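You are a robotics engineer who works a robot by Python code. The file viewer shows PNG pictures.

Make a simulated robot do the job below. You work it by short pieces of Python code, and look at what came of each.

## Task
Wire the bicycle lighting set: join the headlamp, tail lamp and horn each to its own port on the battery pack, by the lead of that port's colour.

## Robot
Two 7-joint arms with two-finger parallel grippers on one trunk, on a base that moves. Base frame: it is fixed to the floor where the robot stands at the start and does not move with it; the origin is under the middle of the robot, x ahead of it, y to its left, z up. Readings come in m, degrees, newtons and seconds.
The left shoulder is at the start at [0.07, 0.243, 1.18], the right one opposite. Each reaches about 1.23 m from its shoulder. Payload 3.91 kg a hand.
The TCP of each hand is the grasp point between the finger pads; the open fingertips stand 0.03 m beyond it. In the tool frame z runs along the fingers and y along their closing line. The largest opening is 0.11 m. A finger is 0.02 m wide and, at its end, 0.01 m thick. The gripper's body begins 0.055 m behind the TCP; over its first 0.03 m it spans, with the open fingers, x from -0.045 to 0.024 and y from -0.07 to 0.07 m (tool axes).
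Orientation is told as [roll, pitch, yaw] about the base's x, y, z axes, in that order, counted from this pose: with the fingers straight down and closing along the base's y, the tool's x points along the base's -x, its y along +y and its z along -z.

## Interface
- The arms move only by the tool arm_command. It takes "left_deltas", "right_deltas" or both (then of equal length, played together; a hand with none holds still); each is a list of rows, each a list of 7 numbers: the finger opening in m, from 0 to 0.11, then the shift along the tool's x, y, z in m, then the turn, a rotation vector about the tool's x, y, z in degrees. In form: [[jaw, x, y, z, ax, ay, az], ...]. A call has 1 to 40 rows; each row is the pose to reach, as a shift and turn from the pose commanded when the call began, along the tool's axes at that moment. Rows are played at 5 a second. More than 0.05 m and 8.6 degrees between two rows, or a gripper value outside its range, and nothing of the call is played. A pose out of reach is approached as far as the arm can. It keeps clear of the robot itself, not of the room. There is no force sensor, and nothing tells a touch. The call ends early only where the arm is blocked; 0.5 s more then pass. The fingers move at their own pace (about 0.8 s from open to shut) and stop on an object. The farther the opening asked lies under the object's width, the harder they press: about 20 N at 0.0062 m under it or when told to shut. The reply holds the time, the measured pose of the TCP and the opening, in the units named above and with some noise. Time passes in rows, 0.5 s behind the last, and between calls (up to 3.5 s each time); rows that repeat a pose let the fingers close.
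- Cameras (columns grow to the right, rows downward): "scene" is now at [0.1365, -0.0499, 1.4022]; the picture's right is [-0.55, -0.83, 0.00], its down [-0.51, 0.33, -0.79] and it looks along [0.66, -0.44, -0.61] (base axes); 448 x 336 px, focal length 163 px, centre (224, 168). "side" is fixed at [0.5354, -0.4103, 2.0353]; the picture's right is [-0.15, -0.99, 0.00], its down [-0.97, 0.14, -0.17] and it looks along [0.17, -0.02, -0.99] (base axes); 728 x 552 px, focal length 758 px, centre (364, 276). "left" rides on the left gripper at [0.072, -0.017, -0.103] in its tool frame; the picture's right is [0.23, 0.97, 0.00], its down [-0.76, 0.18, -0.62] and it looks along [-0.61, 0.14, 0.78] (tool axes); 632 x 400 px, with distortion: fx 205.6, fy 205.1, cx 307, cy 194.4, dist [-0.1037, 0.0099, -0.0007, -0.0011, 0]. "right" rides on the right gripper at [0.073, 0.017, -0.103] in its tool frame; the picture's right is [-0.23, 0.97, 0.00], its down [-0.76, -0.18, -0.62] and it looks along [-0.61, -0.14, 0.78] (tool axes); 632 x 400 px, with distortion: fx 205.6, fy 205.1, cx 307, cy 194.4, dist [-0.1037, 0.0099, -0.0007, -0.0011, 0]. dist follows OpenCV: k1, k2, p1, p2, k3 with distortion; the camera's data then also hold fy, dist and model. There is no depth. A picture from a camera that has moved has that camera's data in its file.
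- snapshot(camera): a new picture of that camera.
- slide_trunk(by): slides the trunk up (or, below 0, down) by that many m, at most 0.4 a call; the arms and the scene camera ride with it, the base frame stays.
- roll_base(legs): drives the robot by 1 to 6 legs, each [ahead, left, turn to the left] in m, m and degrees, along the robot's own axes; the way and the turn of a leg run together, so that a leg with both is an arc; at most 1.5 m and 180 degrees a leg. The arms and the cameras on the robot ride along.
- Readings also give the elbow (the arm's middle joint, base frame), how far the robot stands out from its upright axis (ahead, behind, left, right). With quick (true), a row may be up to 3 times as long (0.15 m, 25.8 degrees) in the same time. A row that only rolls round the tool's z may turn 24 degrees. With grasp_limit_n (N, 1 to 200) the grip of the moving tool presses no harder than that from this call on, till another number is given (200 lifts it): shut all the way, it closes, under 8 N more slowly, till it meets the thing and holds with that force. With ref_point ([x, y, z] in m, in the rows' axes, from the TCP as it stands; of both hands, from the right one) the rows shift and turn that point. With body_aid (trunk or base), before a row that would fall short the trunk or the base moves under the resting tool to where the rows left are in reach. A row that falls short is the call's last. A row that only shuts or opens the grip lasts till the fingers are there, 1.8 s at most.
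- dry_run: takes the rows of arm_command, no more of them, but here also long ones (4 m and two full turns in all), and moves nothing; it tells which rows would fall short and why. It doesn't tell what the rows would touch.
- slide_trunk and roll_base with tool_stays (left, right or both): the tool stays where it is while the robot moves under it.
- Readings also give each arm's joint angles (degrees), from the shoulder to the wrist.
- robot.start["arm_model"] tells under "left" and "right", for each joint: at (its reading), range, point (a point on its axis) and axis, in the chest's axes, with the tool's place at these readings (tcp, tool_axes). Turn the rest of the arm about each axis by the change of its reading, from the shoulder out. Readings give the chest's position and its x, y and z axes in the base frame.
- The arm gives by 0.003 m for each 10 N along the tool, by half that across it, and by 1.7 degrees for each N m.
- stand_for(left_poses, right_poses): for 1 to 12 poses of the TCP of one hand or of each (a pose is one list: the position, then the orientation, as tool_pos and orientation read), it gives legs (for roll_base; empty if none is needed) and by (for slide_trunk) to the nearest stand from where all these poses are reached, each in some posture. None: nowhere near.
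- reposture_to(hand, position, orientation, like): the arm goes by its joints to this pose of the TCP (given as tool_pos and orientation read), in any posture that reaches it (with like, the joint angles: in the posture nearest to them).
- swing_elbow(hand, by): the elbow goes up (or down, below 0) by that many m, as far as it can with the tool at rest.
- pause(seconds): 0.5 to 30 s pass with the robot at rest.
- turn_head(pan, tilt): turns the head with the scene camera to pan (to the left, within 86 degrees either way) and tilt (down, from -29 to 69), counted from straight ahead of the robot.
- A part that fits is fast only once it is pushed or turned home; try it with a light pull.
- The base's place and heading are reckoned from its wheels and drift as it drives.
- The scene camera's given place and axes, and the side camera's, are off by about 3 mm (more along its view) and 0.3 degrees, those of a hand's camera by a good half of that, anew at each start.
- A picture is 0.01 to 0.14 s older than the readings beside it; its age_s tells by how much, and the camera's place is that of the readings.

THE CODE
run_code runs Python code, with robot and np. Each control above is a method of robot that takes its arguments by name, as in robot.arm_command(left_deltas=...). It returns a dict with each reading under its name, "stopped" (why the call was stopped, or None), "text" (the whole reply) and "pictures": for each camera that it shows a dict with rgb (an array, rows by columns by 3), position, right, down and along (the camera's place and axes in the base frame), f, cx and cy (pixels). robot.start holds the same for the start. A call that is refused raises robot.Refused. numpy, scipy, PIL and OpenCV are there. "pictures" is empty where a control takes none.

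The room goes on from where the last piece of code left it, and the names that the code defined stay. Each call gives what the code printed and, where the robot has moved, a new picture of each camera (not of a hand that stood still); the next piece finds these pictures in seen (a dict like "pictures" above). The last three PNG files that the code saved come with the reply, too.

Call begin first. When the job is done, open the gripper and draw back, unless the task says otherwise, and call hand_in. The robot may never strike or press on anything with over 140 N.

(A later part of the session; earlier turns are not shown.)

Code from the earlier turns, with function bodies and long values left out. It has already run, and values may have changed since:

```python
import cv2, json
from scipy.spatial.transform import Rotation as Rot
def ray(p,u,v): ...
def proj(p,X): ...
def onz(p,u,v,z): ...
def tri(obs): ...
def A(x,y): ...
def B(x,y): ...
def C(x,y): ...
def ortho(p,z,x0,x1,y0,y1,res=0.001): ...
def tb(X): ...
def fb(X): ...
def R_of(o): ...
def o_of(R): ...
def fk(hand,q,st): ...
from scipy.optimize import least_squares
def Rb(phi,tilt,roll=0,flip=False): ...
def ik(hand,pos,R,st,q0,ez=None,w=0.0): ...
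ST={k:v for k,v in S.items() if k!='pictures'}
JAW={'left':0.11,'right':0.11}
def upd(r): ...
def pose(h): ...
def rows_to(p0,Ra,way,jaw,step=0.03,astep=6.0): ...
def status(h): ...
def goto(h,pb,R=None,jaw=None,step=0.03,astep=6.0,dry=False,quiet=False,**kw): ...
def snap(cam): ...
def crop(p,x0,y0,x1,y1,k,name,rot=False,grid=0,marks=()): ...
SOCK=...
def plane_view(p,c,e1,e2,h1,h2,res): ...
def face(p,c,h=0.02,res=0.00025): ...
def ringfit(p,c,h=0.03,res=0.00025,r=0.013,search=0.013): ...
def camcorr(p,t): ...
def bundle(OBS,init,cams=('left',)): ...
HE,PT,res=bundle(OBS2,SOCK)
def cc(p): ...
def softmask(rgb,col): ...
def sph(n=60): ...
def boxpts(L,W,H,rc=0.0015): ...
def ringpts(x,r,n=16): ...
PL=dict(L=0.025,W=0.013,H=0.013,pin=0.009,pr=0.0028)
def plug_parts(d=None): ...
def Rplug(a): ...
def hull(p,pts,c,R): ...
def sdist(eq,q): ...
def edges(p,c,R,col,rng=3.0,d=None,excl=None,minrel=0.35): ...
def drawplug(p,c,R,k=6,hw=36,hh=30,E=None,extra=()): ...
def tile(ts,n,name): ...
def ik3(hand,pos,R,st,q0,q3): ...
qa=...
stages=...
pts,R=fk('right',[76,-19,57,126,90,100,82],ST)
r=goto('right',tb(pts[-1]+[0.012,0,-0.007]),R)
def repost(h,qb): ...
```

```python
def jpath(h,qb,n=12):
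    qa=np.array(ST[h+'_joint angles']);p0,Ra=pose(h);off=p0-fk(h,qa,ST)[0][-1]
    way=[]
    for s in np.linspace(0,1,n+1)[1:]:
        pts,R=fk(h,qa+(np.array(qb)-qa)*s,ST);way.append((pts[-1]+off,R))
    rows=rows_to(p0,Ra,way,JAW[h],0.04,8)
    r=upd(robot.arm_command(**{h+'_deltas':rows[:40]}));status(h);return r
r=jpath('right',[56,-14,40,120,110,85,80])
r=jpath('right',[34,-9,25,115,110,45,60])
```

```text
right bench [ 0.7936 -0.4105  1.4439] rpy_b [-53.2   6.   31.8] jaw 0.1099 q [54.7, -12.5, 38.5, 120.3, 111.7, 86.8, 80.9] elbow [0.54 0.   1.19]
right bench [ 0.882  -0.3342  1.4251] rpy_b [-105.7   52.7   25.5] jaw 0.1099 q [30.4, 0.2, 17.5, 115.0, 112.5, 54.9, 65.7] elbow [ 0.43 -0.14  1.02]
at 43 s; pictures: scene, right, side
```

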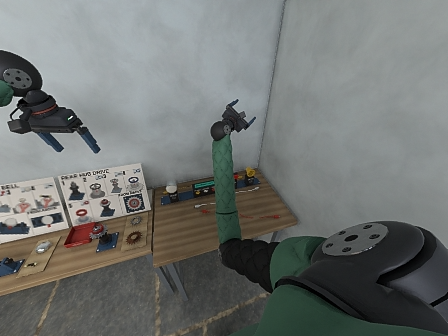

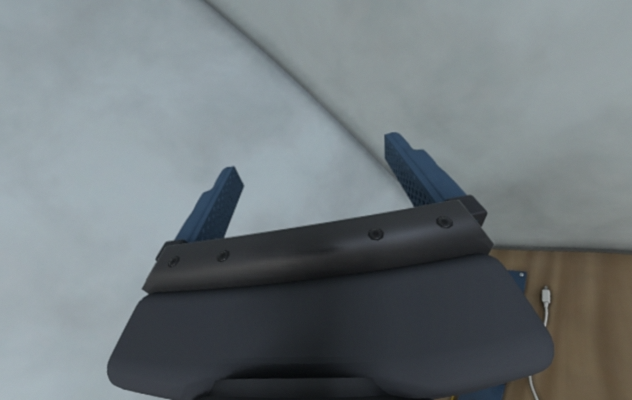

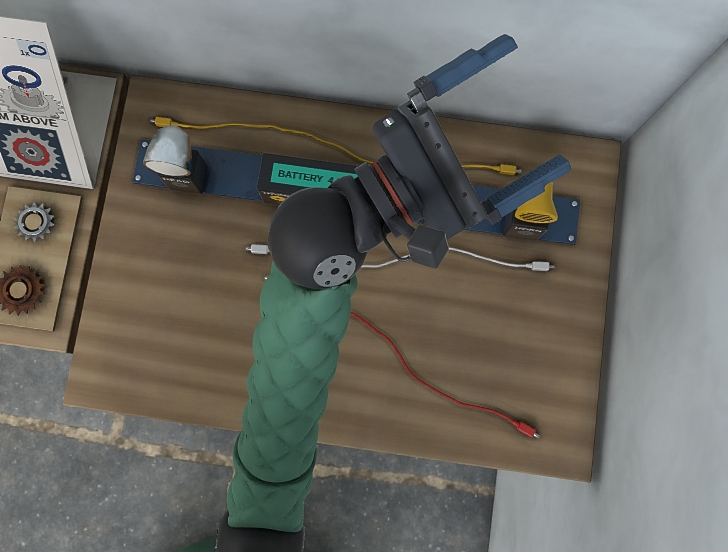

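```python
for qb in [[24,-4,18,112,60,-35,40],[20,-3,18,108,0,-80,0]]:
    qa=np.array(ST['right_joint angles'])
    print([tb(fk('right',qa+(np.array(qb)-qa)*s,ST)[0][7]).round(2) for s in (.25,.5,.75,1)])
    if not repost('right',qb):break
```

```text
[array([ 0.87, -0.3 ,  1.48]), array([ 0.88, -0.23,  1.49]), array([ 0.89, -0.15,  1.46]), array([ 0.91, -0.08,  1.39])]
STOPPED stopped (right hand): the arm was blocked; the commanded pose is now the measured one
right bench [ 0.9204 -0.0404  1.4403] rpy_b [125.8  12.8 -57.8] jaw 0.1099 q [62.6, 57.8, -70.5, 111.1, 120.3, 53.1, 45.3] elbow [ 0.54 -0.55  1.34]
at 47 s; pictures: scene, right, side
```

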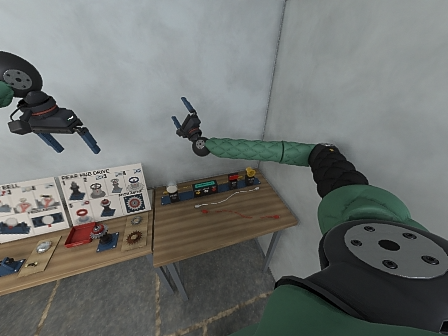

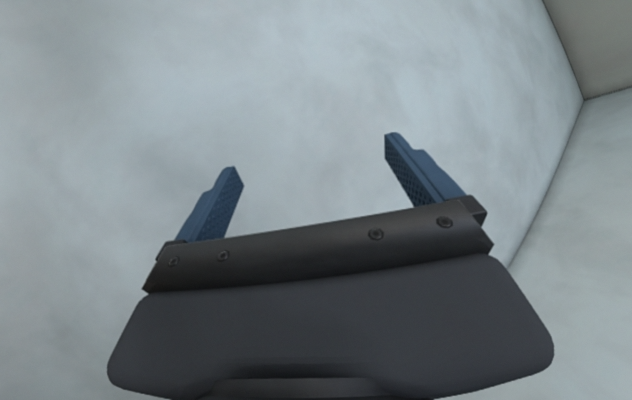

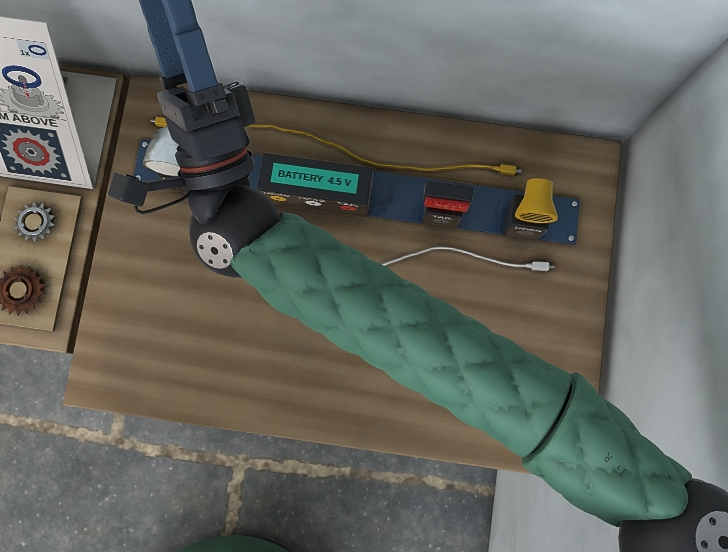

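```python
print(r['text'])
q=np.array(ST['right_joint angles']);pts,R=fk('right',q,ST)
for q3 in (-70,-65,-60,-50,-40,-20,0,20):
    q,pp,e=ik3('right',pts[-1],R,ST,q,q3);print(q.round(0),tb(pp[3]).round(3))
```

```text
t: 43.1
left_tool_pos: [0.7556, 0.09, 1.4505]
left_orientation: [0.1, -10.2, -36.7]
left_gripper_width: 0.1102
left_joint angles: [94.6, 38.4, -76.5, 107.0, -87.8, 95.8, -147.6]
left_elbow: [0.5122, 0.5491, 1.516]
right_tool_pos: [0.7518, -0.5696, 1.4251]
right_orientation: [-105.7, 52.7, 9.1]
right_gripper_width: 0.1099
right_joint angles: [30.4, 0.2, 17.5, 115.0, 112.5, 54.9, 65.7]
right_elbow: [0.3716, -0.2557, 1.024]
right joints allow a turn about the tool's z of: [100.0, -290.0]
trunk travel left (down, up): [-0.916, 0.024]
robot x, y, heading: [-0.0004, 0.0004, -0.3]
stands out: [0.815, 0.27, 0.637, 0.623]
chest position: [0.0147, 0.0016, 1.4701]
chest axes: [[1.0, 0.0, -0.0098], [0.0, 1.0, -0.0005], [0.0098, 0.0005, 1.0]]
head pan, tilt: [-33.5, 37.2]
[ 62.  58. -70. 111. 120.  53.  45.] [ 0.538 -0.548  1.336]
[ 58.  57. -65. 111. 120.  51.  44.] [ 0.533 -0.546  1.317]
[ 55.  56. -60. 111. 119.  49.  42.] [ 0.528 -0.541  1.296]
[ 47.  53. -50. 111. 118.  44.  38.] [ 0.517 -0.528  1.253]
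[ 40.  48. -40. 111. 118.  38.  33.] [ 0.503 -0.507  1.204]
[ 29.  34. -20. 111. 123.  22.  16.] [ 0.465 -0.418  1.094]
[ 25.  18.  -5. 111. 164.  10. -39.] [ 0.427 -0.291  1.022]
[ 25.  18.  -5. 111. 164.  10. -39.] [ 0.427 -0.291  1.022]
at 47 s; pictures: none, as the robot has not moved
```

```python
r=upd(robot.swing_elbow(hand='right',by=-0.12));status('right')
if tb(ST['right_elbow'])[1]>-0.545 and not r.get('stopped'):
    r=upd(robot.swing_elbow(hand='right',by=-0.10));status('right')
print(r['text'])
```

```text
right bench [ 0.9205 -0.0405  1.4395] rpy_b [125.8  12.9 -57.8] jaw 0.1099 q [44.3, 50.9, -45.6, 111.1, 118.5, 41.1, 36.0] elbow [ 0.51 -0.52  1.23]
right bench [ 0.9208 -0.0401  1.4397] rpy_b [125.7  12.9 -57.8] jaw 0.1099 q [32.9, 39.9, -26.9, 111.0, 119.9, 28.2, 23.5] elbow [ 0.48 -0.46  1.13]
t: 50.2
left_tool_pos: [0.7544, 0.0891, 1.45]
left_orientation: [0.1, -10.2, -36.6]
left_gripper_width: 0.1102
left_joint angles: [94.6, 38.4, -76.5, 107.0, -87.7, 95.8, -147.5]
left_elbow: [0.5131, 0.548, 1.5142]
right_tool_pos: [0.872, -0.2984, 1.4397]
right_orientation: [125.7, 12.9, -74.2]
right_gripper_width: 0.1099
right_joint angles: [32.9, 39.9, -26.9, 111.0, 119.9, 28.2, 23.5]
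right_elbow: [0.3298, -0.5761, 1.1328]
trunk travel left (down, up): [-0.916, 0.024]
robot x, y, heading: [-0.0003, 0.0007, -0.2]
stands out: [0.932, 0.27, 0.635, 0.677]
chest position: [0.0147, -0.0015, 1.4689]
chest axes: [[1.0, 0.0019, -0.0098], [-0.0019, 1.0, 0.0006], [0.0098, -0.0005, 1.0]]
head pan, tilt: [-33.5, 37.2]
at 50 s; pictures: scene, side
```

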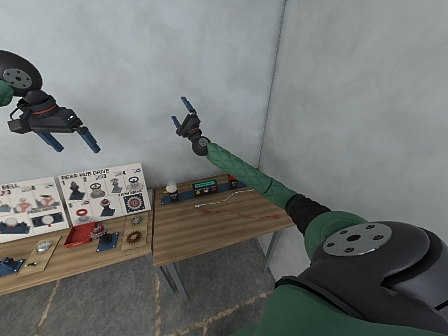

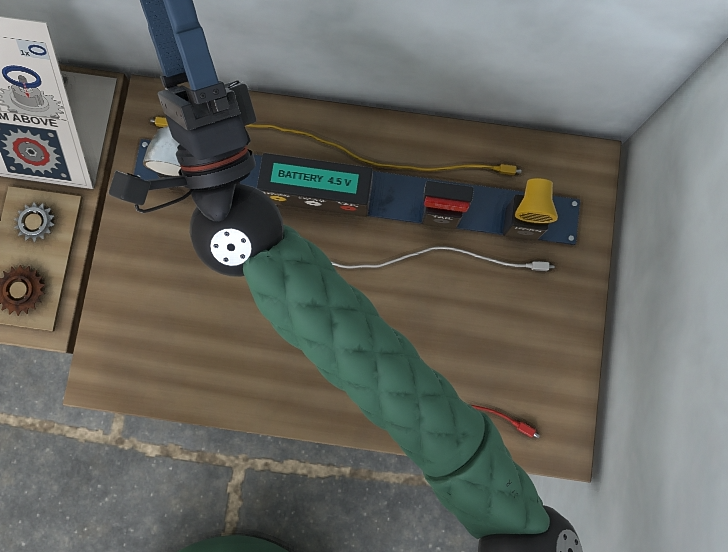

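```python
def safe_r():
    e=tb(ST['right_elbow']);return e[1]>-0.49 and not(e[0]>0.5 and e[2]<0.98)
for qb in [[27,27,-11,111,112,16,23],[25,22,-5,111,112,3,23],[25,22,-5,111,112,-12,23],[25,18,0,111,105,-28,23]]:
    r=jpath('right',qb,5)
    if r.get('stopped') or not safe_r() or np.abs(np.array(ST['right_joint angles'])-qb).max()>35: print('break');break
```

```text
right bench [ 0.9151 -0.0683  1.4619] rpy_b [133.5  15.  -56.1] jaw 0.1099 q [29.5, 35.4, -19.4, 110.7, 106.5, 25.2, 34.7] elbow [ 0.46 -0.43  1.1 ]
right bench [ 0.9044 -0.0638  1.4611] rpy_b [133.6  13.  -49.5] jaw 0.1099 q [28.5, 36.3, -18.1, 111.1, 98.9, 19.0, 45.6] elbow [ 0.46 -0.44  1.1 ]
right bench [ 0.8794 -0.0246  1.4512] rpy_b [129.2   3.7 -38.8] jaw 0.1099 q [33.6, 45.4, -29.1, 111.0, 75.8, 17.4, 73.9] elbow [ 0.48 -0.5   1.16]
break
at 56 s; pictures: scene, right, side
```

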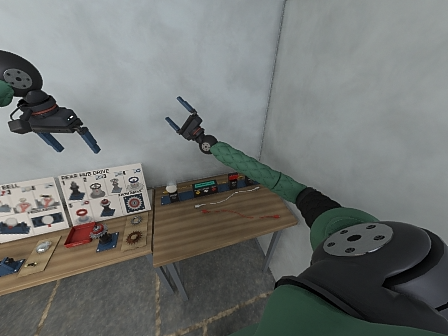

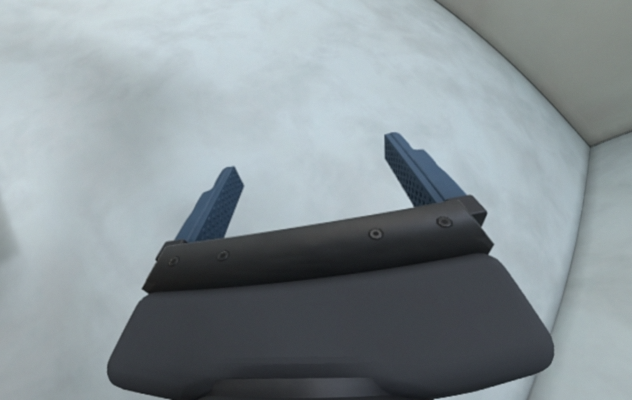

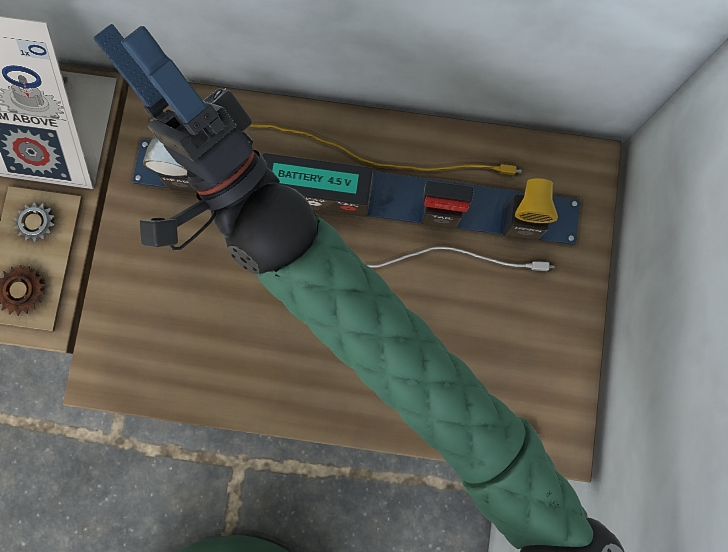

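```python
r=upd(robot.swing_elbow(hand='right',by=-0.08));status('right')
ims=[]
for pan,tilt in ((80,50),(30,65),(-80,55),(80,10)):
    upd(robot.turn_head(pan=pan,tilt=tilt));ims.append(snap('scene')['rgb'])
upd(robot.turn_head(pan=-25,tilt=40))
tile([cv2.resize(i,None,fx=1.5,fy=1.5) for i in ims],2,'a.png')
```

```text
right bench [ 0.8803 -0.0216  1.4518] rpy_b [129.2   3.7 -38.8] jaw 0.1099 q [27.6, 34.1, -15.9, 110.9, 28.8, 6.4, 113.4] elbow [ 0.45 -0.43  1.09]
at 69 s; pictures: scene, side, a.png
```

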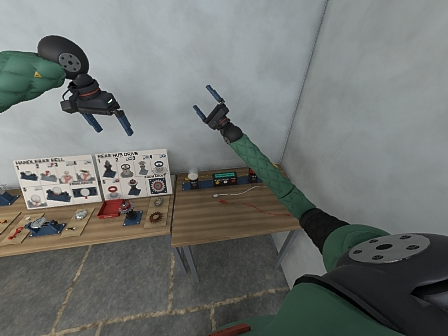

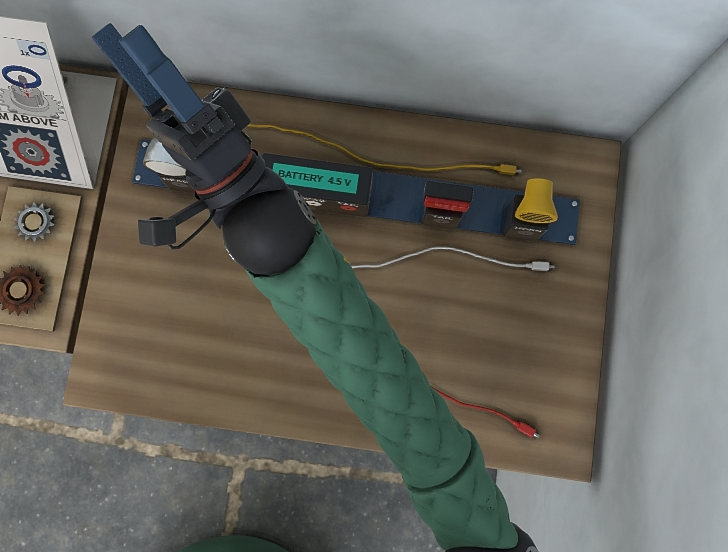

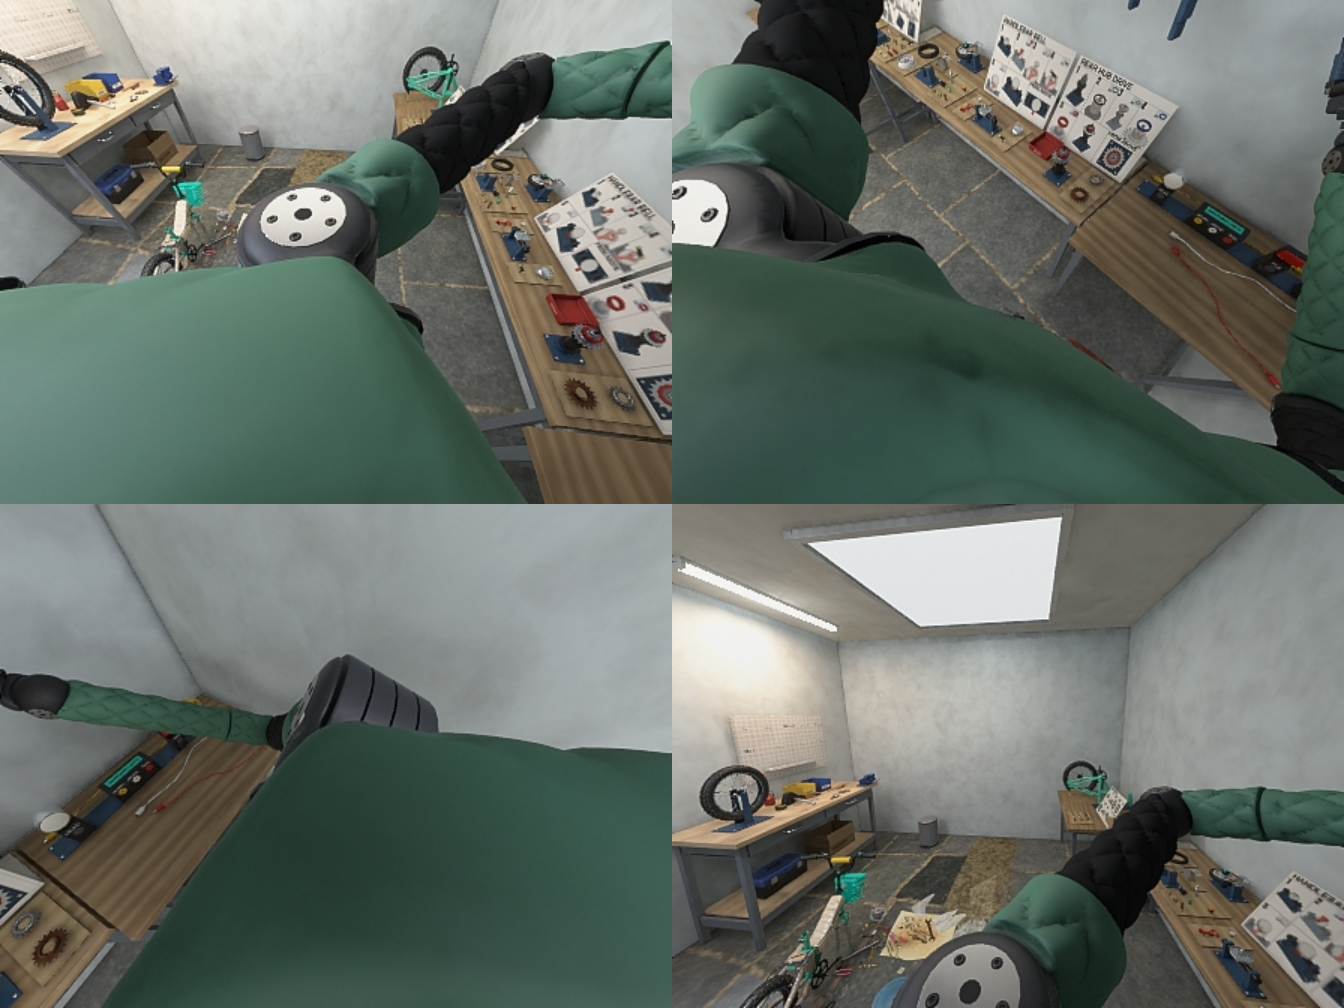

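```python
r=upd(robot.roll_base(legs=[[0.05,0.17,0]]));print(ST['robot x, y, heading']);status('right')
q=np.array(ST['right_joint angles']);qb=q.copy();qb[5]=-18
r=jpath('right',qb,3)
```

```text
[0.047, 0.1718, -0.3]
right bench [0.879  0.153  1.4516] rpy_b [128.9   3.5 -39.2] jaw 0.1099 q [27.6, 34.3, -16.0, 110.9, 29.0, 6.4, 113.3] elbow [ 0.45 -0.25  1.09]
right bench [0.9223 0.1593 1.383 ] rpy_b [106.4   7.8 -47.4] jaw 0.1099 q [27.7, 34.4, -16.2, 110.5, 29.2, -17.0, 113.0] elbow [ 0.45 -0.25  1.09]
at 73 s; pictures: scene, right, left, side
```

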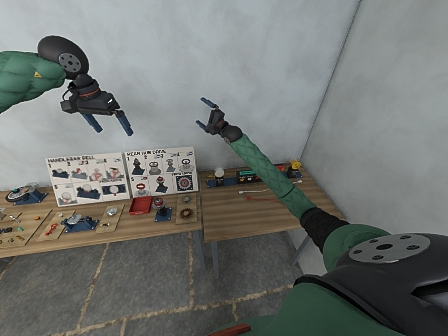

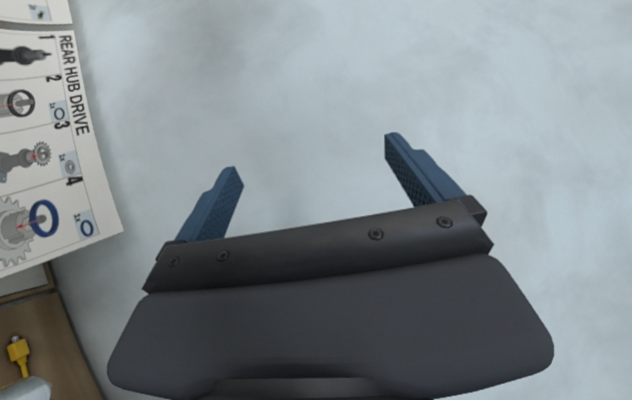

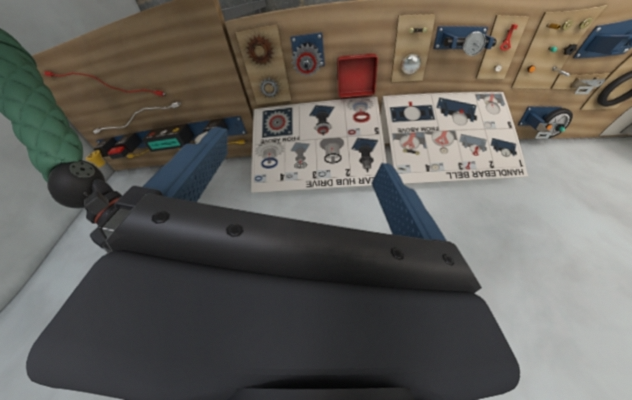

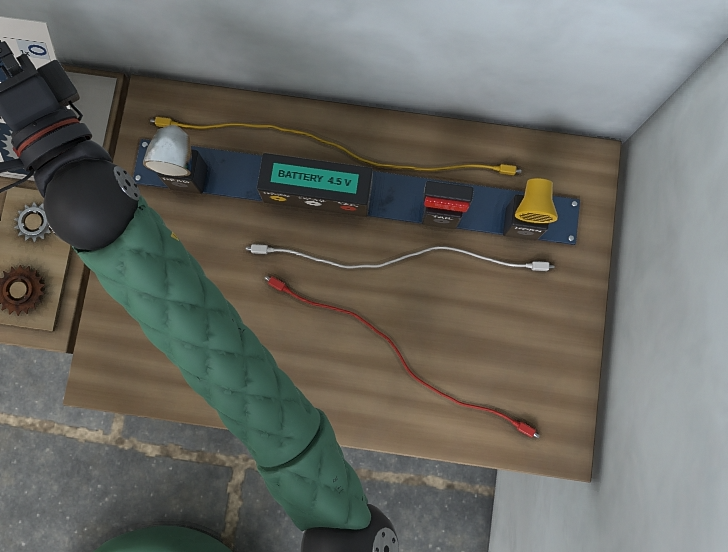

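```python
for qb in [[24,28,-8,112,18,-48,65],[20,20,2,110,8,-80,20]]:
    qa=np.array(ST['right_joint angles'])
    print([tb(fk('right',qa+(np.array(qb)-qa)*s,ST)[0][7]).round(2) for s in (.25,.5,.75,1)])
    r=jpath('right',qb,8)
    if r.get('stopped') or not safe_r():break
```

```text
[array([0.92, 0.15, 1.37]), array([0.93, 0.13, 1.35]), array([0.93, 0.12, 1.33]), array([0.94, 0.1 , 1.31])]
right bench [0.9448 0.1004 1.3025] rpy_b [ 79.7 -40.5 -60.3] jaw 0.1099 q [31.3, 46.2, -27.4, 112.2, 9.7, -42.8, 93.3] elbow [ 0.46 -0.34  1.16]
[array([0.94, 0.08, 1.3 ]), array([0.95, 0.05, 1.27]), array([0.94, 0.02, 1.23]), array([ 0.92, -0.01,  1.18])]
right bench [ 0.9303 -0.0071  1.1721] rpy_b [  5.9 -51.2  -5.2] jaw 0.1099 q [38.4, 58.3, -43.7, 109.8, 23.6, -67.0, 64.2] elbow [ 0.46 -0.4   1.25]
at 77 s; pictures: scene, right, side
```

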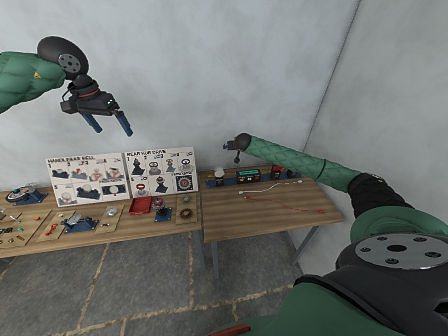

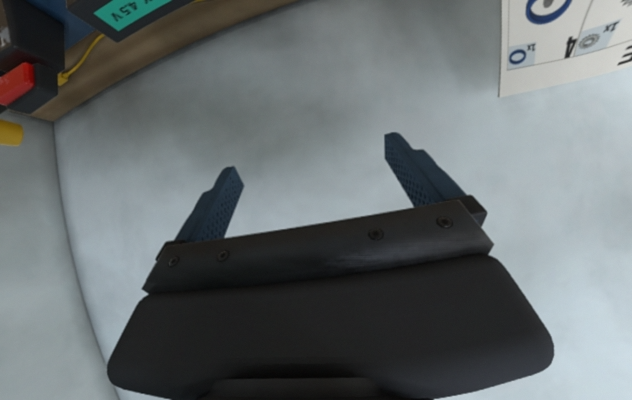

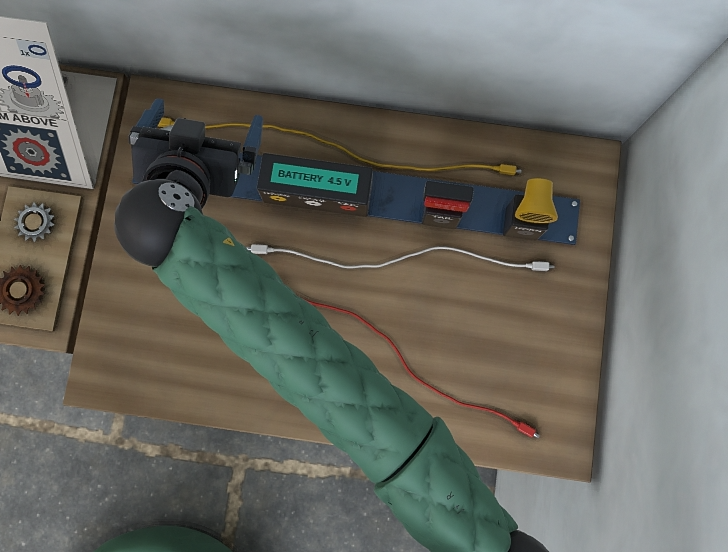

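```python
class Halt(Exception): pass
def chk(r):
    if r.get('stopped'): raise Halt(r['stopped'])
    return r
def guard():
    e=tb(ST['right_elbow'])
    if e[1]<-0.42:
        chk(upd(robot.swing_elbow(hand='right',by=-0.10)))
        e=tb(ST['right_elbow']);print('  swung elbow ->',e.round(2))
        if e[1]<-0.48: raise Halt('elbow near wall')
    if e[0]>0.5 and e[2]<0.97: raise Halt('elbow near bench')
def go(h,pb,R=None,jaw=None,step=0.03,astep=7.0,chunk=7,quiet=False,**kw):
    if R is None:R=pose(h)[1]
    if jaw is not None: JAW[h]=jaw
    last=None
    for it in range(15):
        p0,Ra=pose(h);rows=rows_to(p0,Ra,[(fb(pb),R)],JAW[h],step,astep)
        if last is not None and len(rows)>=last: raise Halt('no progress')
        last=len(rows);n=chunk if h=='right' else 40
        if len(rows)<=n+1:n=len(rows)
        r=chk(upd(robot.arm_command(**{h+'_deltas':rows[:n]},**kw)))
        if h=='right':guard()
        if n>=len(rows):break
    p0,Ra=pose(h)
    err=np.linalg.norm(p0-fb(pb));ae=np.degrees(Rot.from_matrix(Ra.T@R).magnitude())
    if not quiet: status(h)
    if err>0.008 or ae>2.5: raise Halt('short by %.3f m %.1f deg'%(err,ae))
    return r
def wait(s=0.5): return upd(robot.pause(seconds=s))
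go('right',[0.76,-0.05,1.10],Rb(0,25))
chk(upd(robot.swing_elbow(hand='right',by=-0.12)));status('right')
r=chk(upd(robot.roll_base(legs=[[0.095,-0.03,0]])));print(ST['robot x, y, heading']);status('right');status('left')
```

```text
swung elbow -> [ 0.37 -0.44  1.2 ]
right bench [ 0.7605 -0.0478  1.0987] rpy_b [  0.3 -24.8   0.4] jaw 0.1099 q [16.3, 59.5, -24.7, 122.0, 41.3, -85.7, 54.8] elbow [ 0.37 -0.44  1.2 ]
right bench [ 0.7609 -0.0478  1.1002] rpy_b [  0.4 -24.8   0.4] jaw 0.1099 q [8.7, 43.3, -7.7, 122.0, 32.5, -96.5, 40.3] elbow [ 0.33 -0.36  1.09]
[0.1496, 0.1409, -0.2]
right bench [ 0.8597 -0.0504  1.0997] rpy_b [  0.1 -25.    0.3] jaw 0.1099 q [8.6, 43.4, -7.8, 122.2, 32.4, -96.6, 40.5] elbow [ 0.43 -0.36  1.09]
left bench [0.8012 0.4707 1.4514] rpy_b [  0.3 -10.4 -20.6] jaw 0.1102 q [94.5, 38.5, -76.5, 107.0, -87.8, 95.7, -147.6] elbow [0.44 0.85 1.51]
at 83 s; pictures: scene, right, left, side
```

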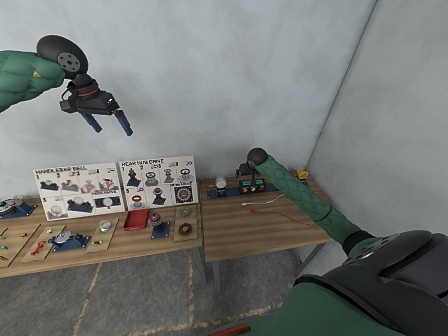

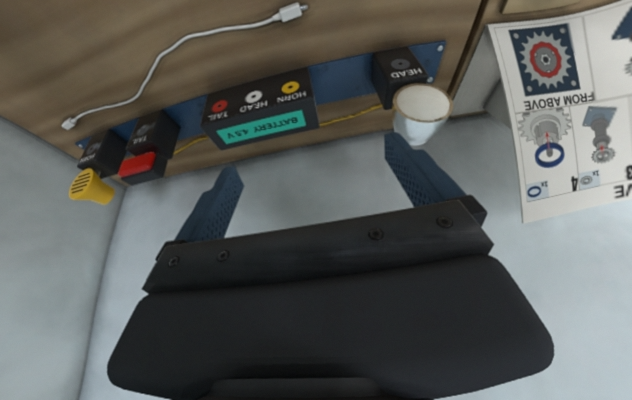

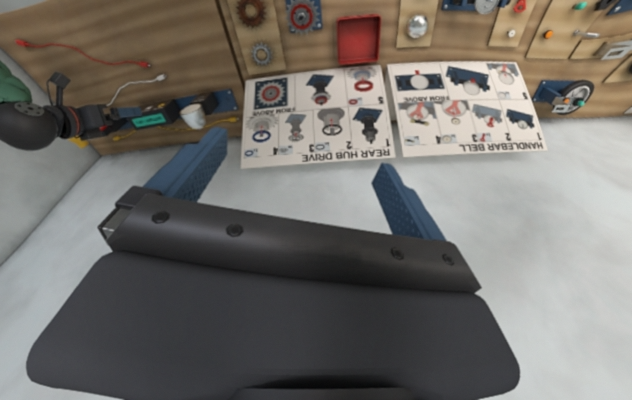

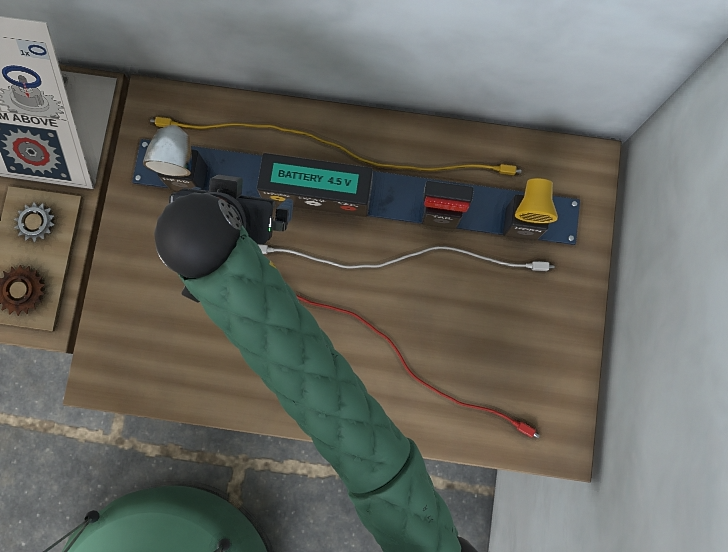

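```python
views=[([0.85,-0.12,0.95],Rb(0,28)),([0.86,-0.10,0.935],Rb(30,25)),([0.85,0.02,0.94],Rb(40,20)),([0.87,0.085,0.93],Rb(0,28)),([0.85,-0.10,0.94],Rb(-35,25)),([0.87,-0.18,0.93],Rb(0,28)),([0.86,-0.32,0.93],Rb(0,28)),([0.86,-0.42,0.93],Rb(-10,28))]
CALR=[]
for pb,R in views:
    go('right',pb,R,jaw=0.08)
    wait(0.7)
    CALR.append(snap('right'))
tile([p['rgb'][::-1,::-1][130:] for p in CALR],2,'a.png')
```

```text
right bench [ 0.8491 -0.1215  0.9492] rpy_b [ -0.  -27.7   0. ] jaw 0.0801 q [-5.8, 43.6, -4.8, 114.1, 26.5, -75.8, 36.6] elbow [ 0.34 -0.39  1.07]
  swung elbow -> [ 0.33 -0.33  1.02]
right bench [ 0.8636 -0.0995  0.936 ] rpy_b [  0.2 -25.3  29.8] jaw 0.0801 q [-3.6, 33.7, 3.2, 109.3, 37.4, -78.5, -5.5] elbow [ 0.33 -0.33  1.02]
right bench [0.8511 0.0192 0.9385] rpy_b [  0.  -20.   39.9] jaw 0.0801 q [3.9, 30.6, -8.1, 110.3, 34.3, -86.7, -6.0] elbow [ 0.38 -0.28  1.01]
right bench [0.8704 0.0847 0.9294] rpy_b [ -0.2 -28.1   0.3] jaw 0.0801 q [5.0, 15.5, -8.5, 109.5, 3.6, -86.2, 27.5] elbow [ 0.35 -0.15  0.95]
right bench [ 0.8501 -0.0996  0.9413] rpy_b [  0.3 -24.9 -34.9] jaw 0.0801 q [0.6, 14.2, 8.5, 112.1, -3.0, -95.9, 43.7] elbow [ 0.31 -0.16  0.95]
right bench [ 0.8697 -0.1782  0.9308] rpy_b [ -0.3 -27.8   0. ] jaw 0.0801 q [-5.8, 27.9, 11.3, 108.9, 22.2, -79.0, 15.0] elbow [ 0.3  -0.29  1.  ]
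right bench [ 0.8597 -0.3207  0.9294] rpy_b [  0.4 -28.2  -0.3] jaw 0.0801 q [-11.8, 33.7, 21.8, 103.5, 33.5, -73.2, 6.4] elbow [ 0.27 -0.35  1.03]
right bench [ 0.8587 -0.4185  0.9289] rpy_b [ -0.1 -28.1 -10. ] jaw 0.0801 q [-12.5, 35.1, 27.8, 97.9, 33.1, -72.1, 8.7] elbow [ 0.27 -0.37  1.04]
at 106 s; pictures: scene, right, side, a.png
```

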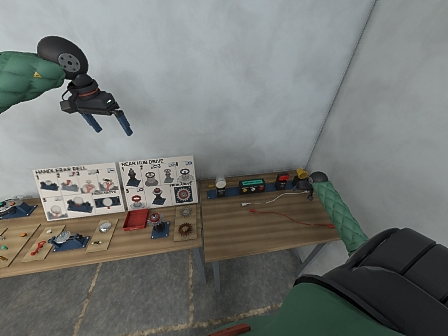

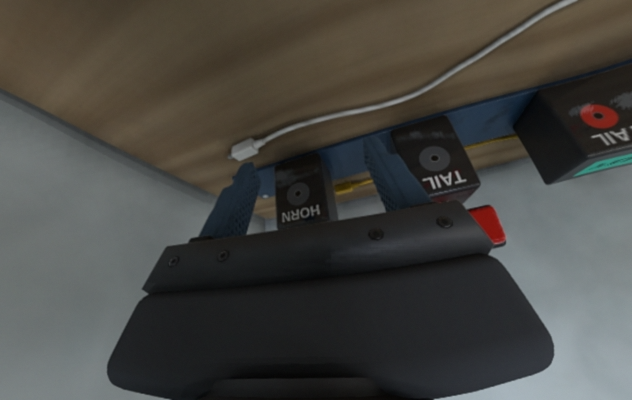

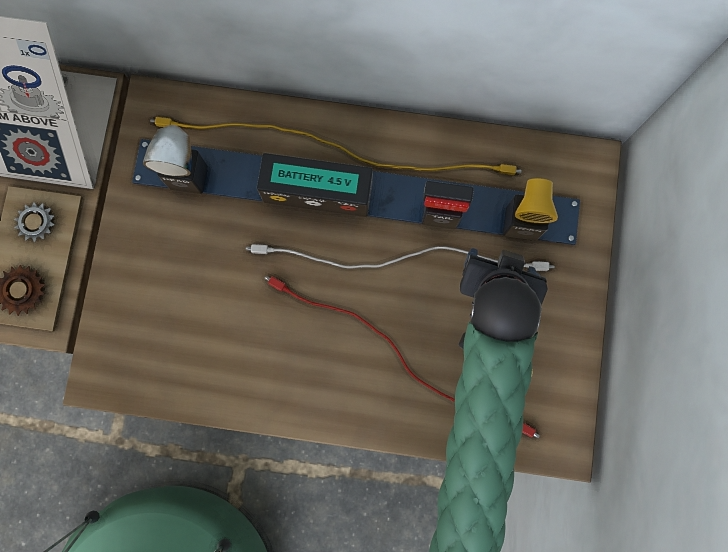

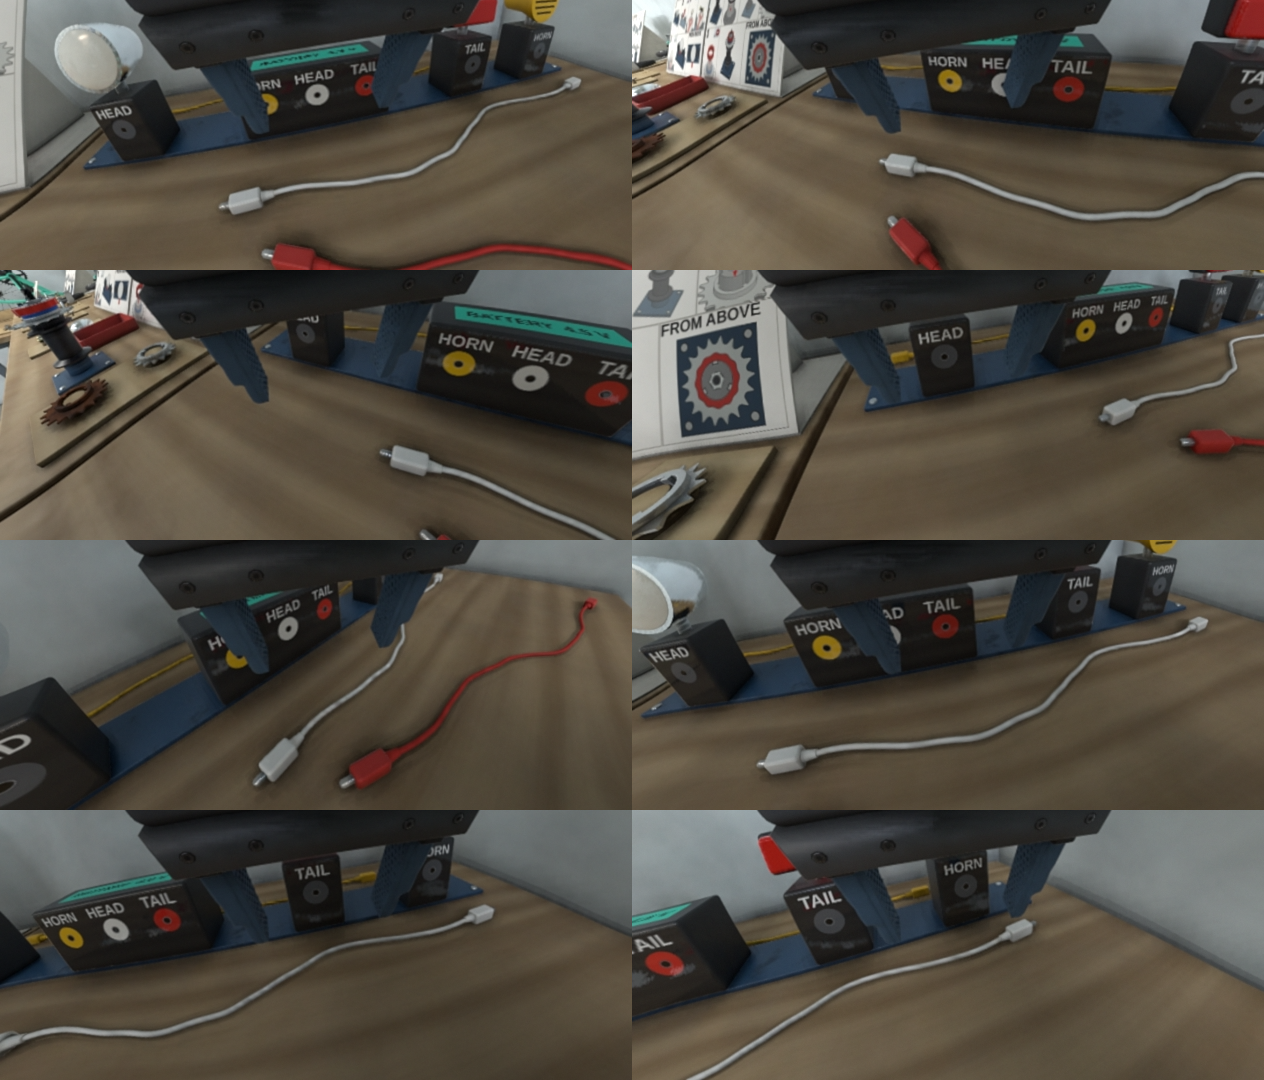

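```python
vis={0:['head','wp','tail','horn'],1:['yp','rp'],2:['yp','wp','rp'],3:['head','yp','wp','rp'],4:['wp','rp'],5:['head','yp','rp','tail','horn'],6:['yp','wp','rp','tail','horn'],7:['rp','tail','horn']}
S0={k:np.array(v)+[-0.001,-0.005,0.002] for k,v in SOCK.items()}
OBR=[]
for i,ks in vis.items():
    for k in ks:
        X,uv,rr,e=ringfit(CALR[i],S0[k]);print(i,k,X,uv.round(1),round(rr,4),round(e,5))
        if abs(rr-0.013)<0.0006 and e<0.00025: OBR.append((CALR[i],k,uv))
HE2,PT2,res=bundle(OBR,S0,('right',));print(res.round(2).tolist())
def mount(ps,h):
    o=[];Rs=[]
    for p in ps:
        pp=np.array(p['st'][h+'_tool_pos']);R=R_of(p['st'][h+'_orientation']);o.append(R.T@(p['position']-pp));Rs.append(R.T@np.array([p['right'],p['down'],p['along']]).T)
    return np.mean(o,0),np.std(o,0),Rot.from_matrix(np.array(Rs)).mean().as_matrix()
print(mount(CALR,'right'))
```

```text
0 head [0.927  0.0832 0.9025] [507.4 139.8] 0.0123 6e-05
0 wp [ 0.9264 -0.1236  0.9021] [314.1 174.6] 0.0125 6e-05
0 tail [ 0.9261 -0.3227  0.9016] [158.7 205.1] 0.0124 8e-05
0 horn [ 0.9257 -0.4535  0.9013] [ 92.  218.8] 0.0124 0.00023
1 yp [ 0.9264 -0.0697  0.9001] [313.6 188.3] 0.0124 6e-05
1 rp [ 0.9264 -0.1778  0.8998] [195.1 180. ] 0.0124 3e-05
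2 yp [ 0.9264 -0.0678  0.9007] [172.8 175.5] 0.0125 5e-05
2 wp [ 0.9264 -0.1224  0.9005] [101.1 160.9] 0.0125 4e-05
2 rp [ 0.9264 -0.1772  0.9003] [ 26.3 145.3] 0.0125 7e-05
3 head [0.927  0.0873 0.9013] [319.  182.8] 0.0123 7e-05
3 yp [ 0.9264 -0.0649  0.9013] [177.6 208.9] 0.0125 0.00011
3 wp [ 0.9264 -0.1193  0.901 ] [139.5 216. ] 0.0126 8e-05
3 rp [ 0.9264 -0.174   0.9009] [107.5 222.1] 0.0125 0.00016
4 wp [ 0.9264 -0.1235  0.9016] [343.  180.8] 0.0125 6e-05
4 rp [ 0.9264 -0.178   0.9013] [306.7 200.5] 0.0126 0.00012
5 head [0.927  0.0819 0.9018] [579.4 136.6] 0.0123 7e-05
5 yp [ 0.9264 -0.0702  0.9016] [436.5 161.6] 0.0124 4e-05
5 rp [ 0.9264 -0.1786  0.9013] [317.9 183. ] 0.0124 5e-05
5 tail [ 0.9261 -0.3227  0.9011] [185.3 207.5] 0.0124 7e-05
5 horn [ 0.9257 -0.4525  0.9009] [103.9 223. ] 0.0125 0.0001
6 yp [ 0.9264 -0.0733  0.9025] [560.1 141.5] 0.0123 5e-05
6 wp [ 0.9264 -0.1266  0.9024] [515.4 149.8] 0.0123 3e-05
6 rp [ 0.9264 -0.1799  0.9022] [464.3 159.2] 0.0123 5e-05
6 tail [ 0.9261 -0.3221  0.902 ] [315.5 187.1] 0.0124 0.0001
6 horn [ 0.9257 -0.4505  0.9019] [199.2 209.3] 0.0123 0.00012
7 rp [ 0.9264 -0.1827  0.9022] [597.3 115.7] 0.0123 7e-05
7 tail [ 0.9261 -0.3251  0.9017] [433.9 158. ] 0.0124 6e-05
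7 horn [ 0.9257 -0.4539  0.9014] [297.5 193.3] 0.0124 9e-05
right dt mm [-0.5854  0.6951 -2.0699] +- [0.9284 1.7954 1.0536] rot deg [-0.1316 -0.2703 -0.0434]
horn [ 0.923  -0.4547  0.9035] +- [1.2909 0.8033 2.0554]
rp [ 0.9262 -0.1801  0.902 ] +- [0.8031 0.5921 1.9769]
tail [ 0.9216 -0.3219  0.9046] +- [3.5365 3.5345 2.6896]
wp [ 0.9274 -0.1255  0.9016] +- [0.7801 0.6052 2.0366]
yp [ 0.9281 -0.0704  0.9013] +- [0.5408 0.6639 2.0045]
rms px 0.27968104504727714
[[-0.14, -0.56], [0.04, -0.36], [0.46, -0.25], [0.4, 0.73], [-0.16, 0.75], [0.06, -0.04], [0.01, 0.03], [0.09, -0.12], [-0.08, -0.01], [-0.09, 0.08], [-0.2, 0.0], [0.3, 0.12], [0.21, 0.02], [-0.5, -0.13], [0.01, -0.27], [-0.03, 0.26], [-0.33, 0.2], [0.0, -0.0]]
(array([ 0.0724,  0.0162, -0.1036]), array([0.001 , 0.0007, 0.0008]), array([[-0.2278, -0.7619, -0.6063],
       [ 0.9737, -0.1778, -0.1424],
       [ 0.0007, -0.6228,  0.7824]]))
at 106 s; pictures: none, as the robot has not moved
```

```python
OBR=[]
for i,ks in vis.items():
    for k in ks:
        X,uv,rr,e=ringfit(CALR[i],S0[k])
        if e<0.0002: OBR.append((CALR[i],k,uv))
HE2,PT2,res=bundle(OBR,S0,('right',));print(res.round(2).tolist())
HE['right']=HE2['right']
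def fitplug(ps,x0,col,rngs=(5,3,2),prior=None,excl=None,show='a.png',sh=0.4,k=6):
    x=np.array(x0,float);n=len(ps);bp=boxpts(PL['L'],PL['W'],PL['H'])
    for rng in rngs:
        Es=[edges(p,x[:3],Rplug(x[3:6]),col,rng,excl=(None if excl is None else excl(p))) for p in ps]
        def f(y):
            r=[]
            for j,(p,E) in enumerate(zip(ps,Es)):
                if len(E): r+=list((sdist(hull(p,bp,y[:3],Rplug(y[3:6]))[1],E+y[7+2*j:9+2*j])-y[6])/0.5)
            pr=[] if prior is None else prior(y)
            return np.r_[r,y[7:]/sh,y[6]/0.3,pr]
        s=least_squares(f,np.r_[x,0,np.zeros(2*n)],x_scale=np.r_[[.001]*3,[2]*3,1,[1]*(2*n)],loss='soft_l1');x=s.x[:6]
    print('plug',x,'grow %.2f'%s.x[6],'shifts',s.x[7:].round(1),'rms %.2f'%(np.sqrt(np.mean(s.fun**2))*.5),[len(E) for E in Es])
    if show: tile([drawplug(p,x[:3],Rplug(x[3:6]),E=E,k=k) for p,E in zip(ps,Es)],min(3,n),show)
    return x
WL=fitplug([cc(CALR[i]) for i in (0,1,2,3,4,5)],[0.852,-0.048,0.858,94,0,0],'white')
RL=fitplug([cc(CALR[i]) for i in (1,3,4)],[0.799,-0.084,0.858,65,0,0],'red',show='b.png')
```

```text
right dt mm [-0.7086  2.6084 -3.2413] +- [0.8839 2.4949 1.3716] rot deg [-0.0989 -0.0553 -0.1373]
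head [0.9288 0.0861 0.9033] +- [0.5198 0.6964 2.7684]
horn [ 0.9246 -0.4546  0.9051] +- [0.9419 0.9282 2.8359]
rp [ 0.9272 -0.1798  0.9039] +- [0.4904 0.6402 2.7849]
tail [ 0.9255 -0.325   0.9047] +- [0.6662 0.7019 2.7938]
wp [ 0.9273 -0.1247  0.9041] +- [0.5214 0.6806 2.7887]
yp [ 0.9279 -0.0697  0.9037] +- [0.5224 0.727  2.7743]
rms px 0.474100354383144
[[0.02, -0.37], [0.15, -0.28], [0.26, -0.47], [0.7, 0.97], [-0.09, 1.02], [0.24, -0.09], [-0.0, 0.03], [0.07, -0.1], [-0.0, 0.03], [-0.29, -0.05], [-0.4, 0.12], [-0.11, -0.13], [0.4, 0.23], [0.41, 0.06], [-0.02, 0.23], [-0.35, 0.27], [-0.04, 0.1], [-0.07, 0.11], [0.15, -0.02], [-0.11, -0.29], [-0.16, -0.17], [-1.06, -0.24], [-1.79, -0.08], [-1.8, -0.19], [0.2, -0.09], [0.28, 0.16], [0.24, 0.17]]
plug [ 0.8524 -0.0467  0.8603 94.2252  0.3212  1.4901] grow 0.00 shifts [-0.4 -0.1  1.3  0.5  0.1 -0.3 -0.4 -0.   0.5 -0.3 -0.1  0.4] rms 0.17 [68, 57, 74, 58, 81, 76]
plug [ 0.8013 -0.0832  0.8595 67.3715  0.5906  0.4606] grow -0.20 shifts [ 0.1 -0.1 -0.2 -0.1  0.5  0.2] rms 0.20 [85, 79, 81]
at 106 s; pictures: a.png, b.png
```

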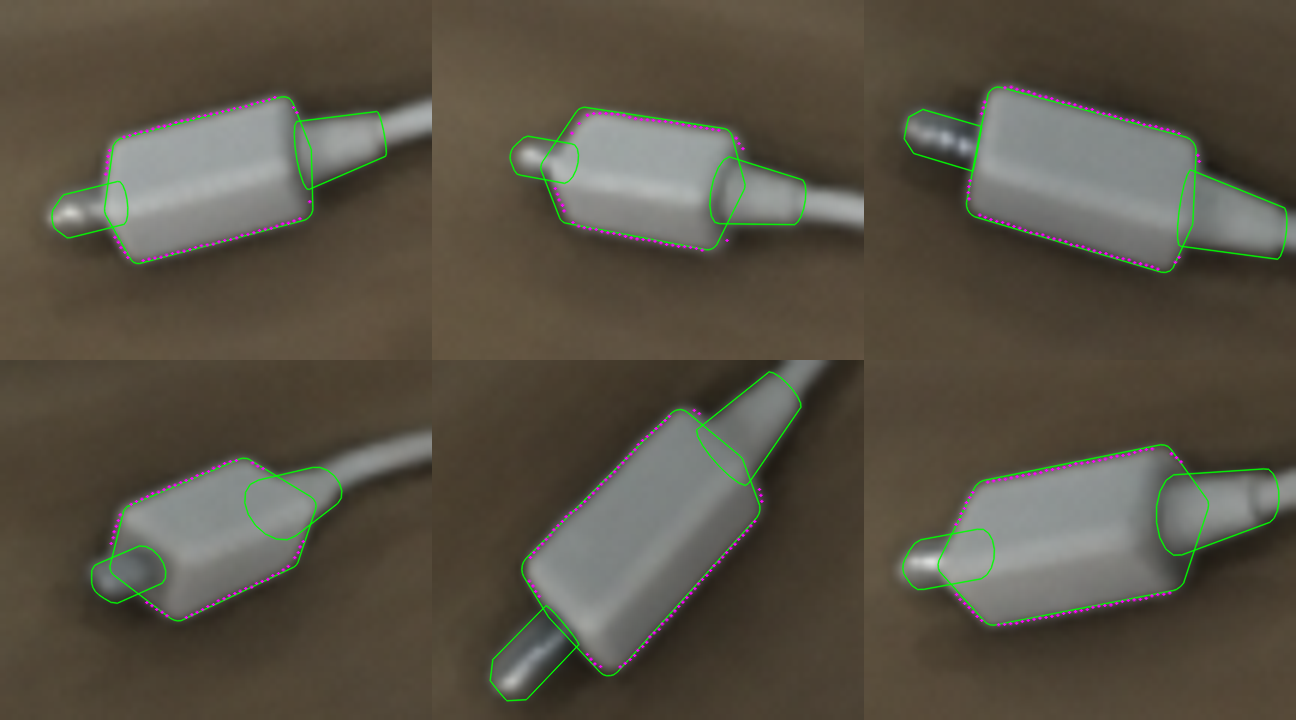

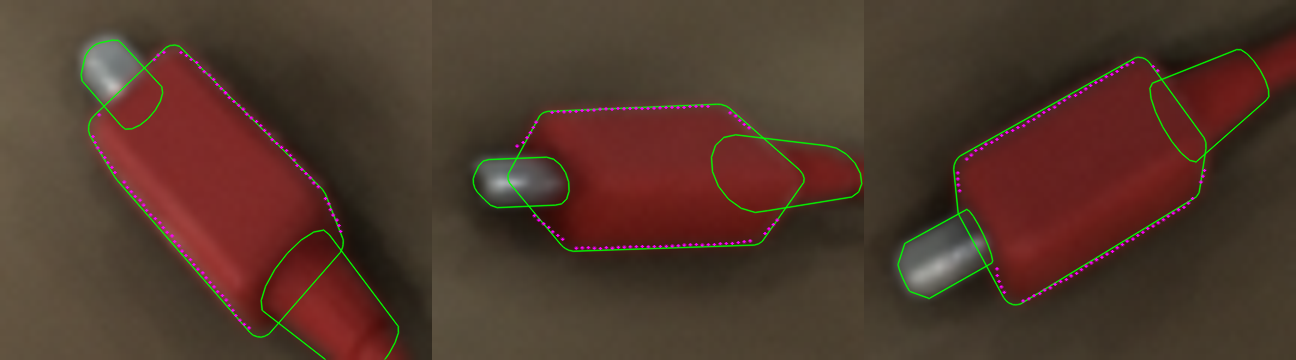

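```python
go('right',[0.72,-0.15,1.0],Rb(30,10))
def grip(h,w,n=6,**kw):
    JAW[h]=w
    r=chk(upd(robot.arm_command(**{h+'_deltas':[[w,0,0,0,0,0,0]]*n},**kw)));print(h,'jaw',ST[h+'_gripper_width']);return r
FP=[]
for w in (0.11,0.06,0.0125):
    grip('right',w);FP.append(snap('right'))
crop(FP[0],130,110,510,310,3,'a.png',grid=20)
tile([crop(FP[0],205,150,265,210,8,None,grid=10),crop(FP[0],370,120,430,180,8,None,grid=10),crop(FP[2],280,130,340,190,8,None,grid=10),crop(FP[1],240,140,300,200,8,None,grid=10),crop(FP[1],330,125,390,185,8,None,grid=10),crop(FP[2],250,120,370,240,4,None,grid=10)],3,'b.png')
```

```text
right bench [ 0.7178 -0.1489  1.0015] rpy_b [-0.3 -9.8 30. ] jaw 0.0801 q [-16.7, 41.1, 10.7, 125.9, 43.7, -96.5, 2.4] elbow [ 0.26 -0.4   1.07]
right jaw 0.1102
right jaw 0.06
right jaw 0.0125
at 114 s; pictures: scene, right, side, a.png, b.png
```

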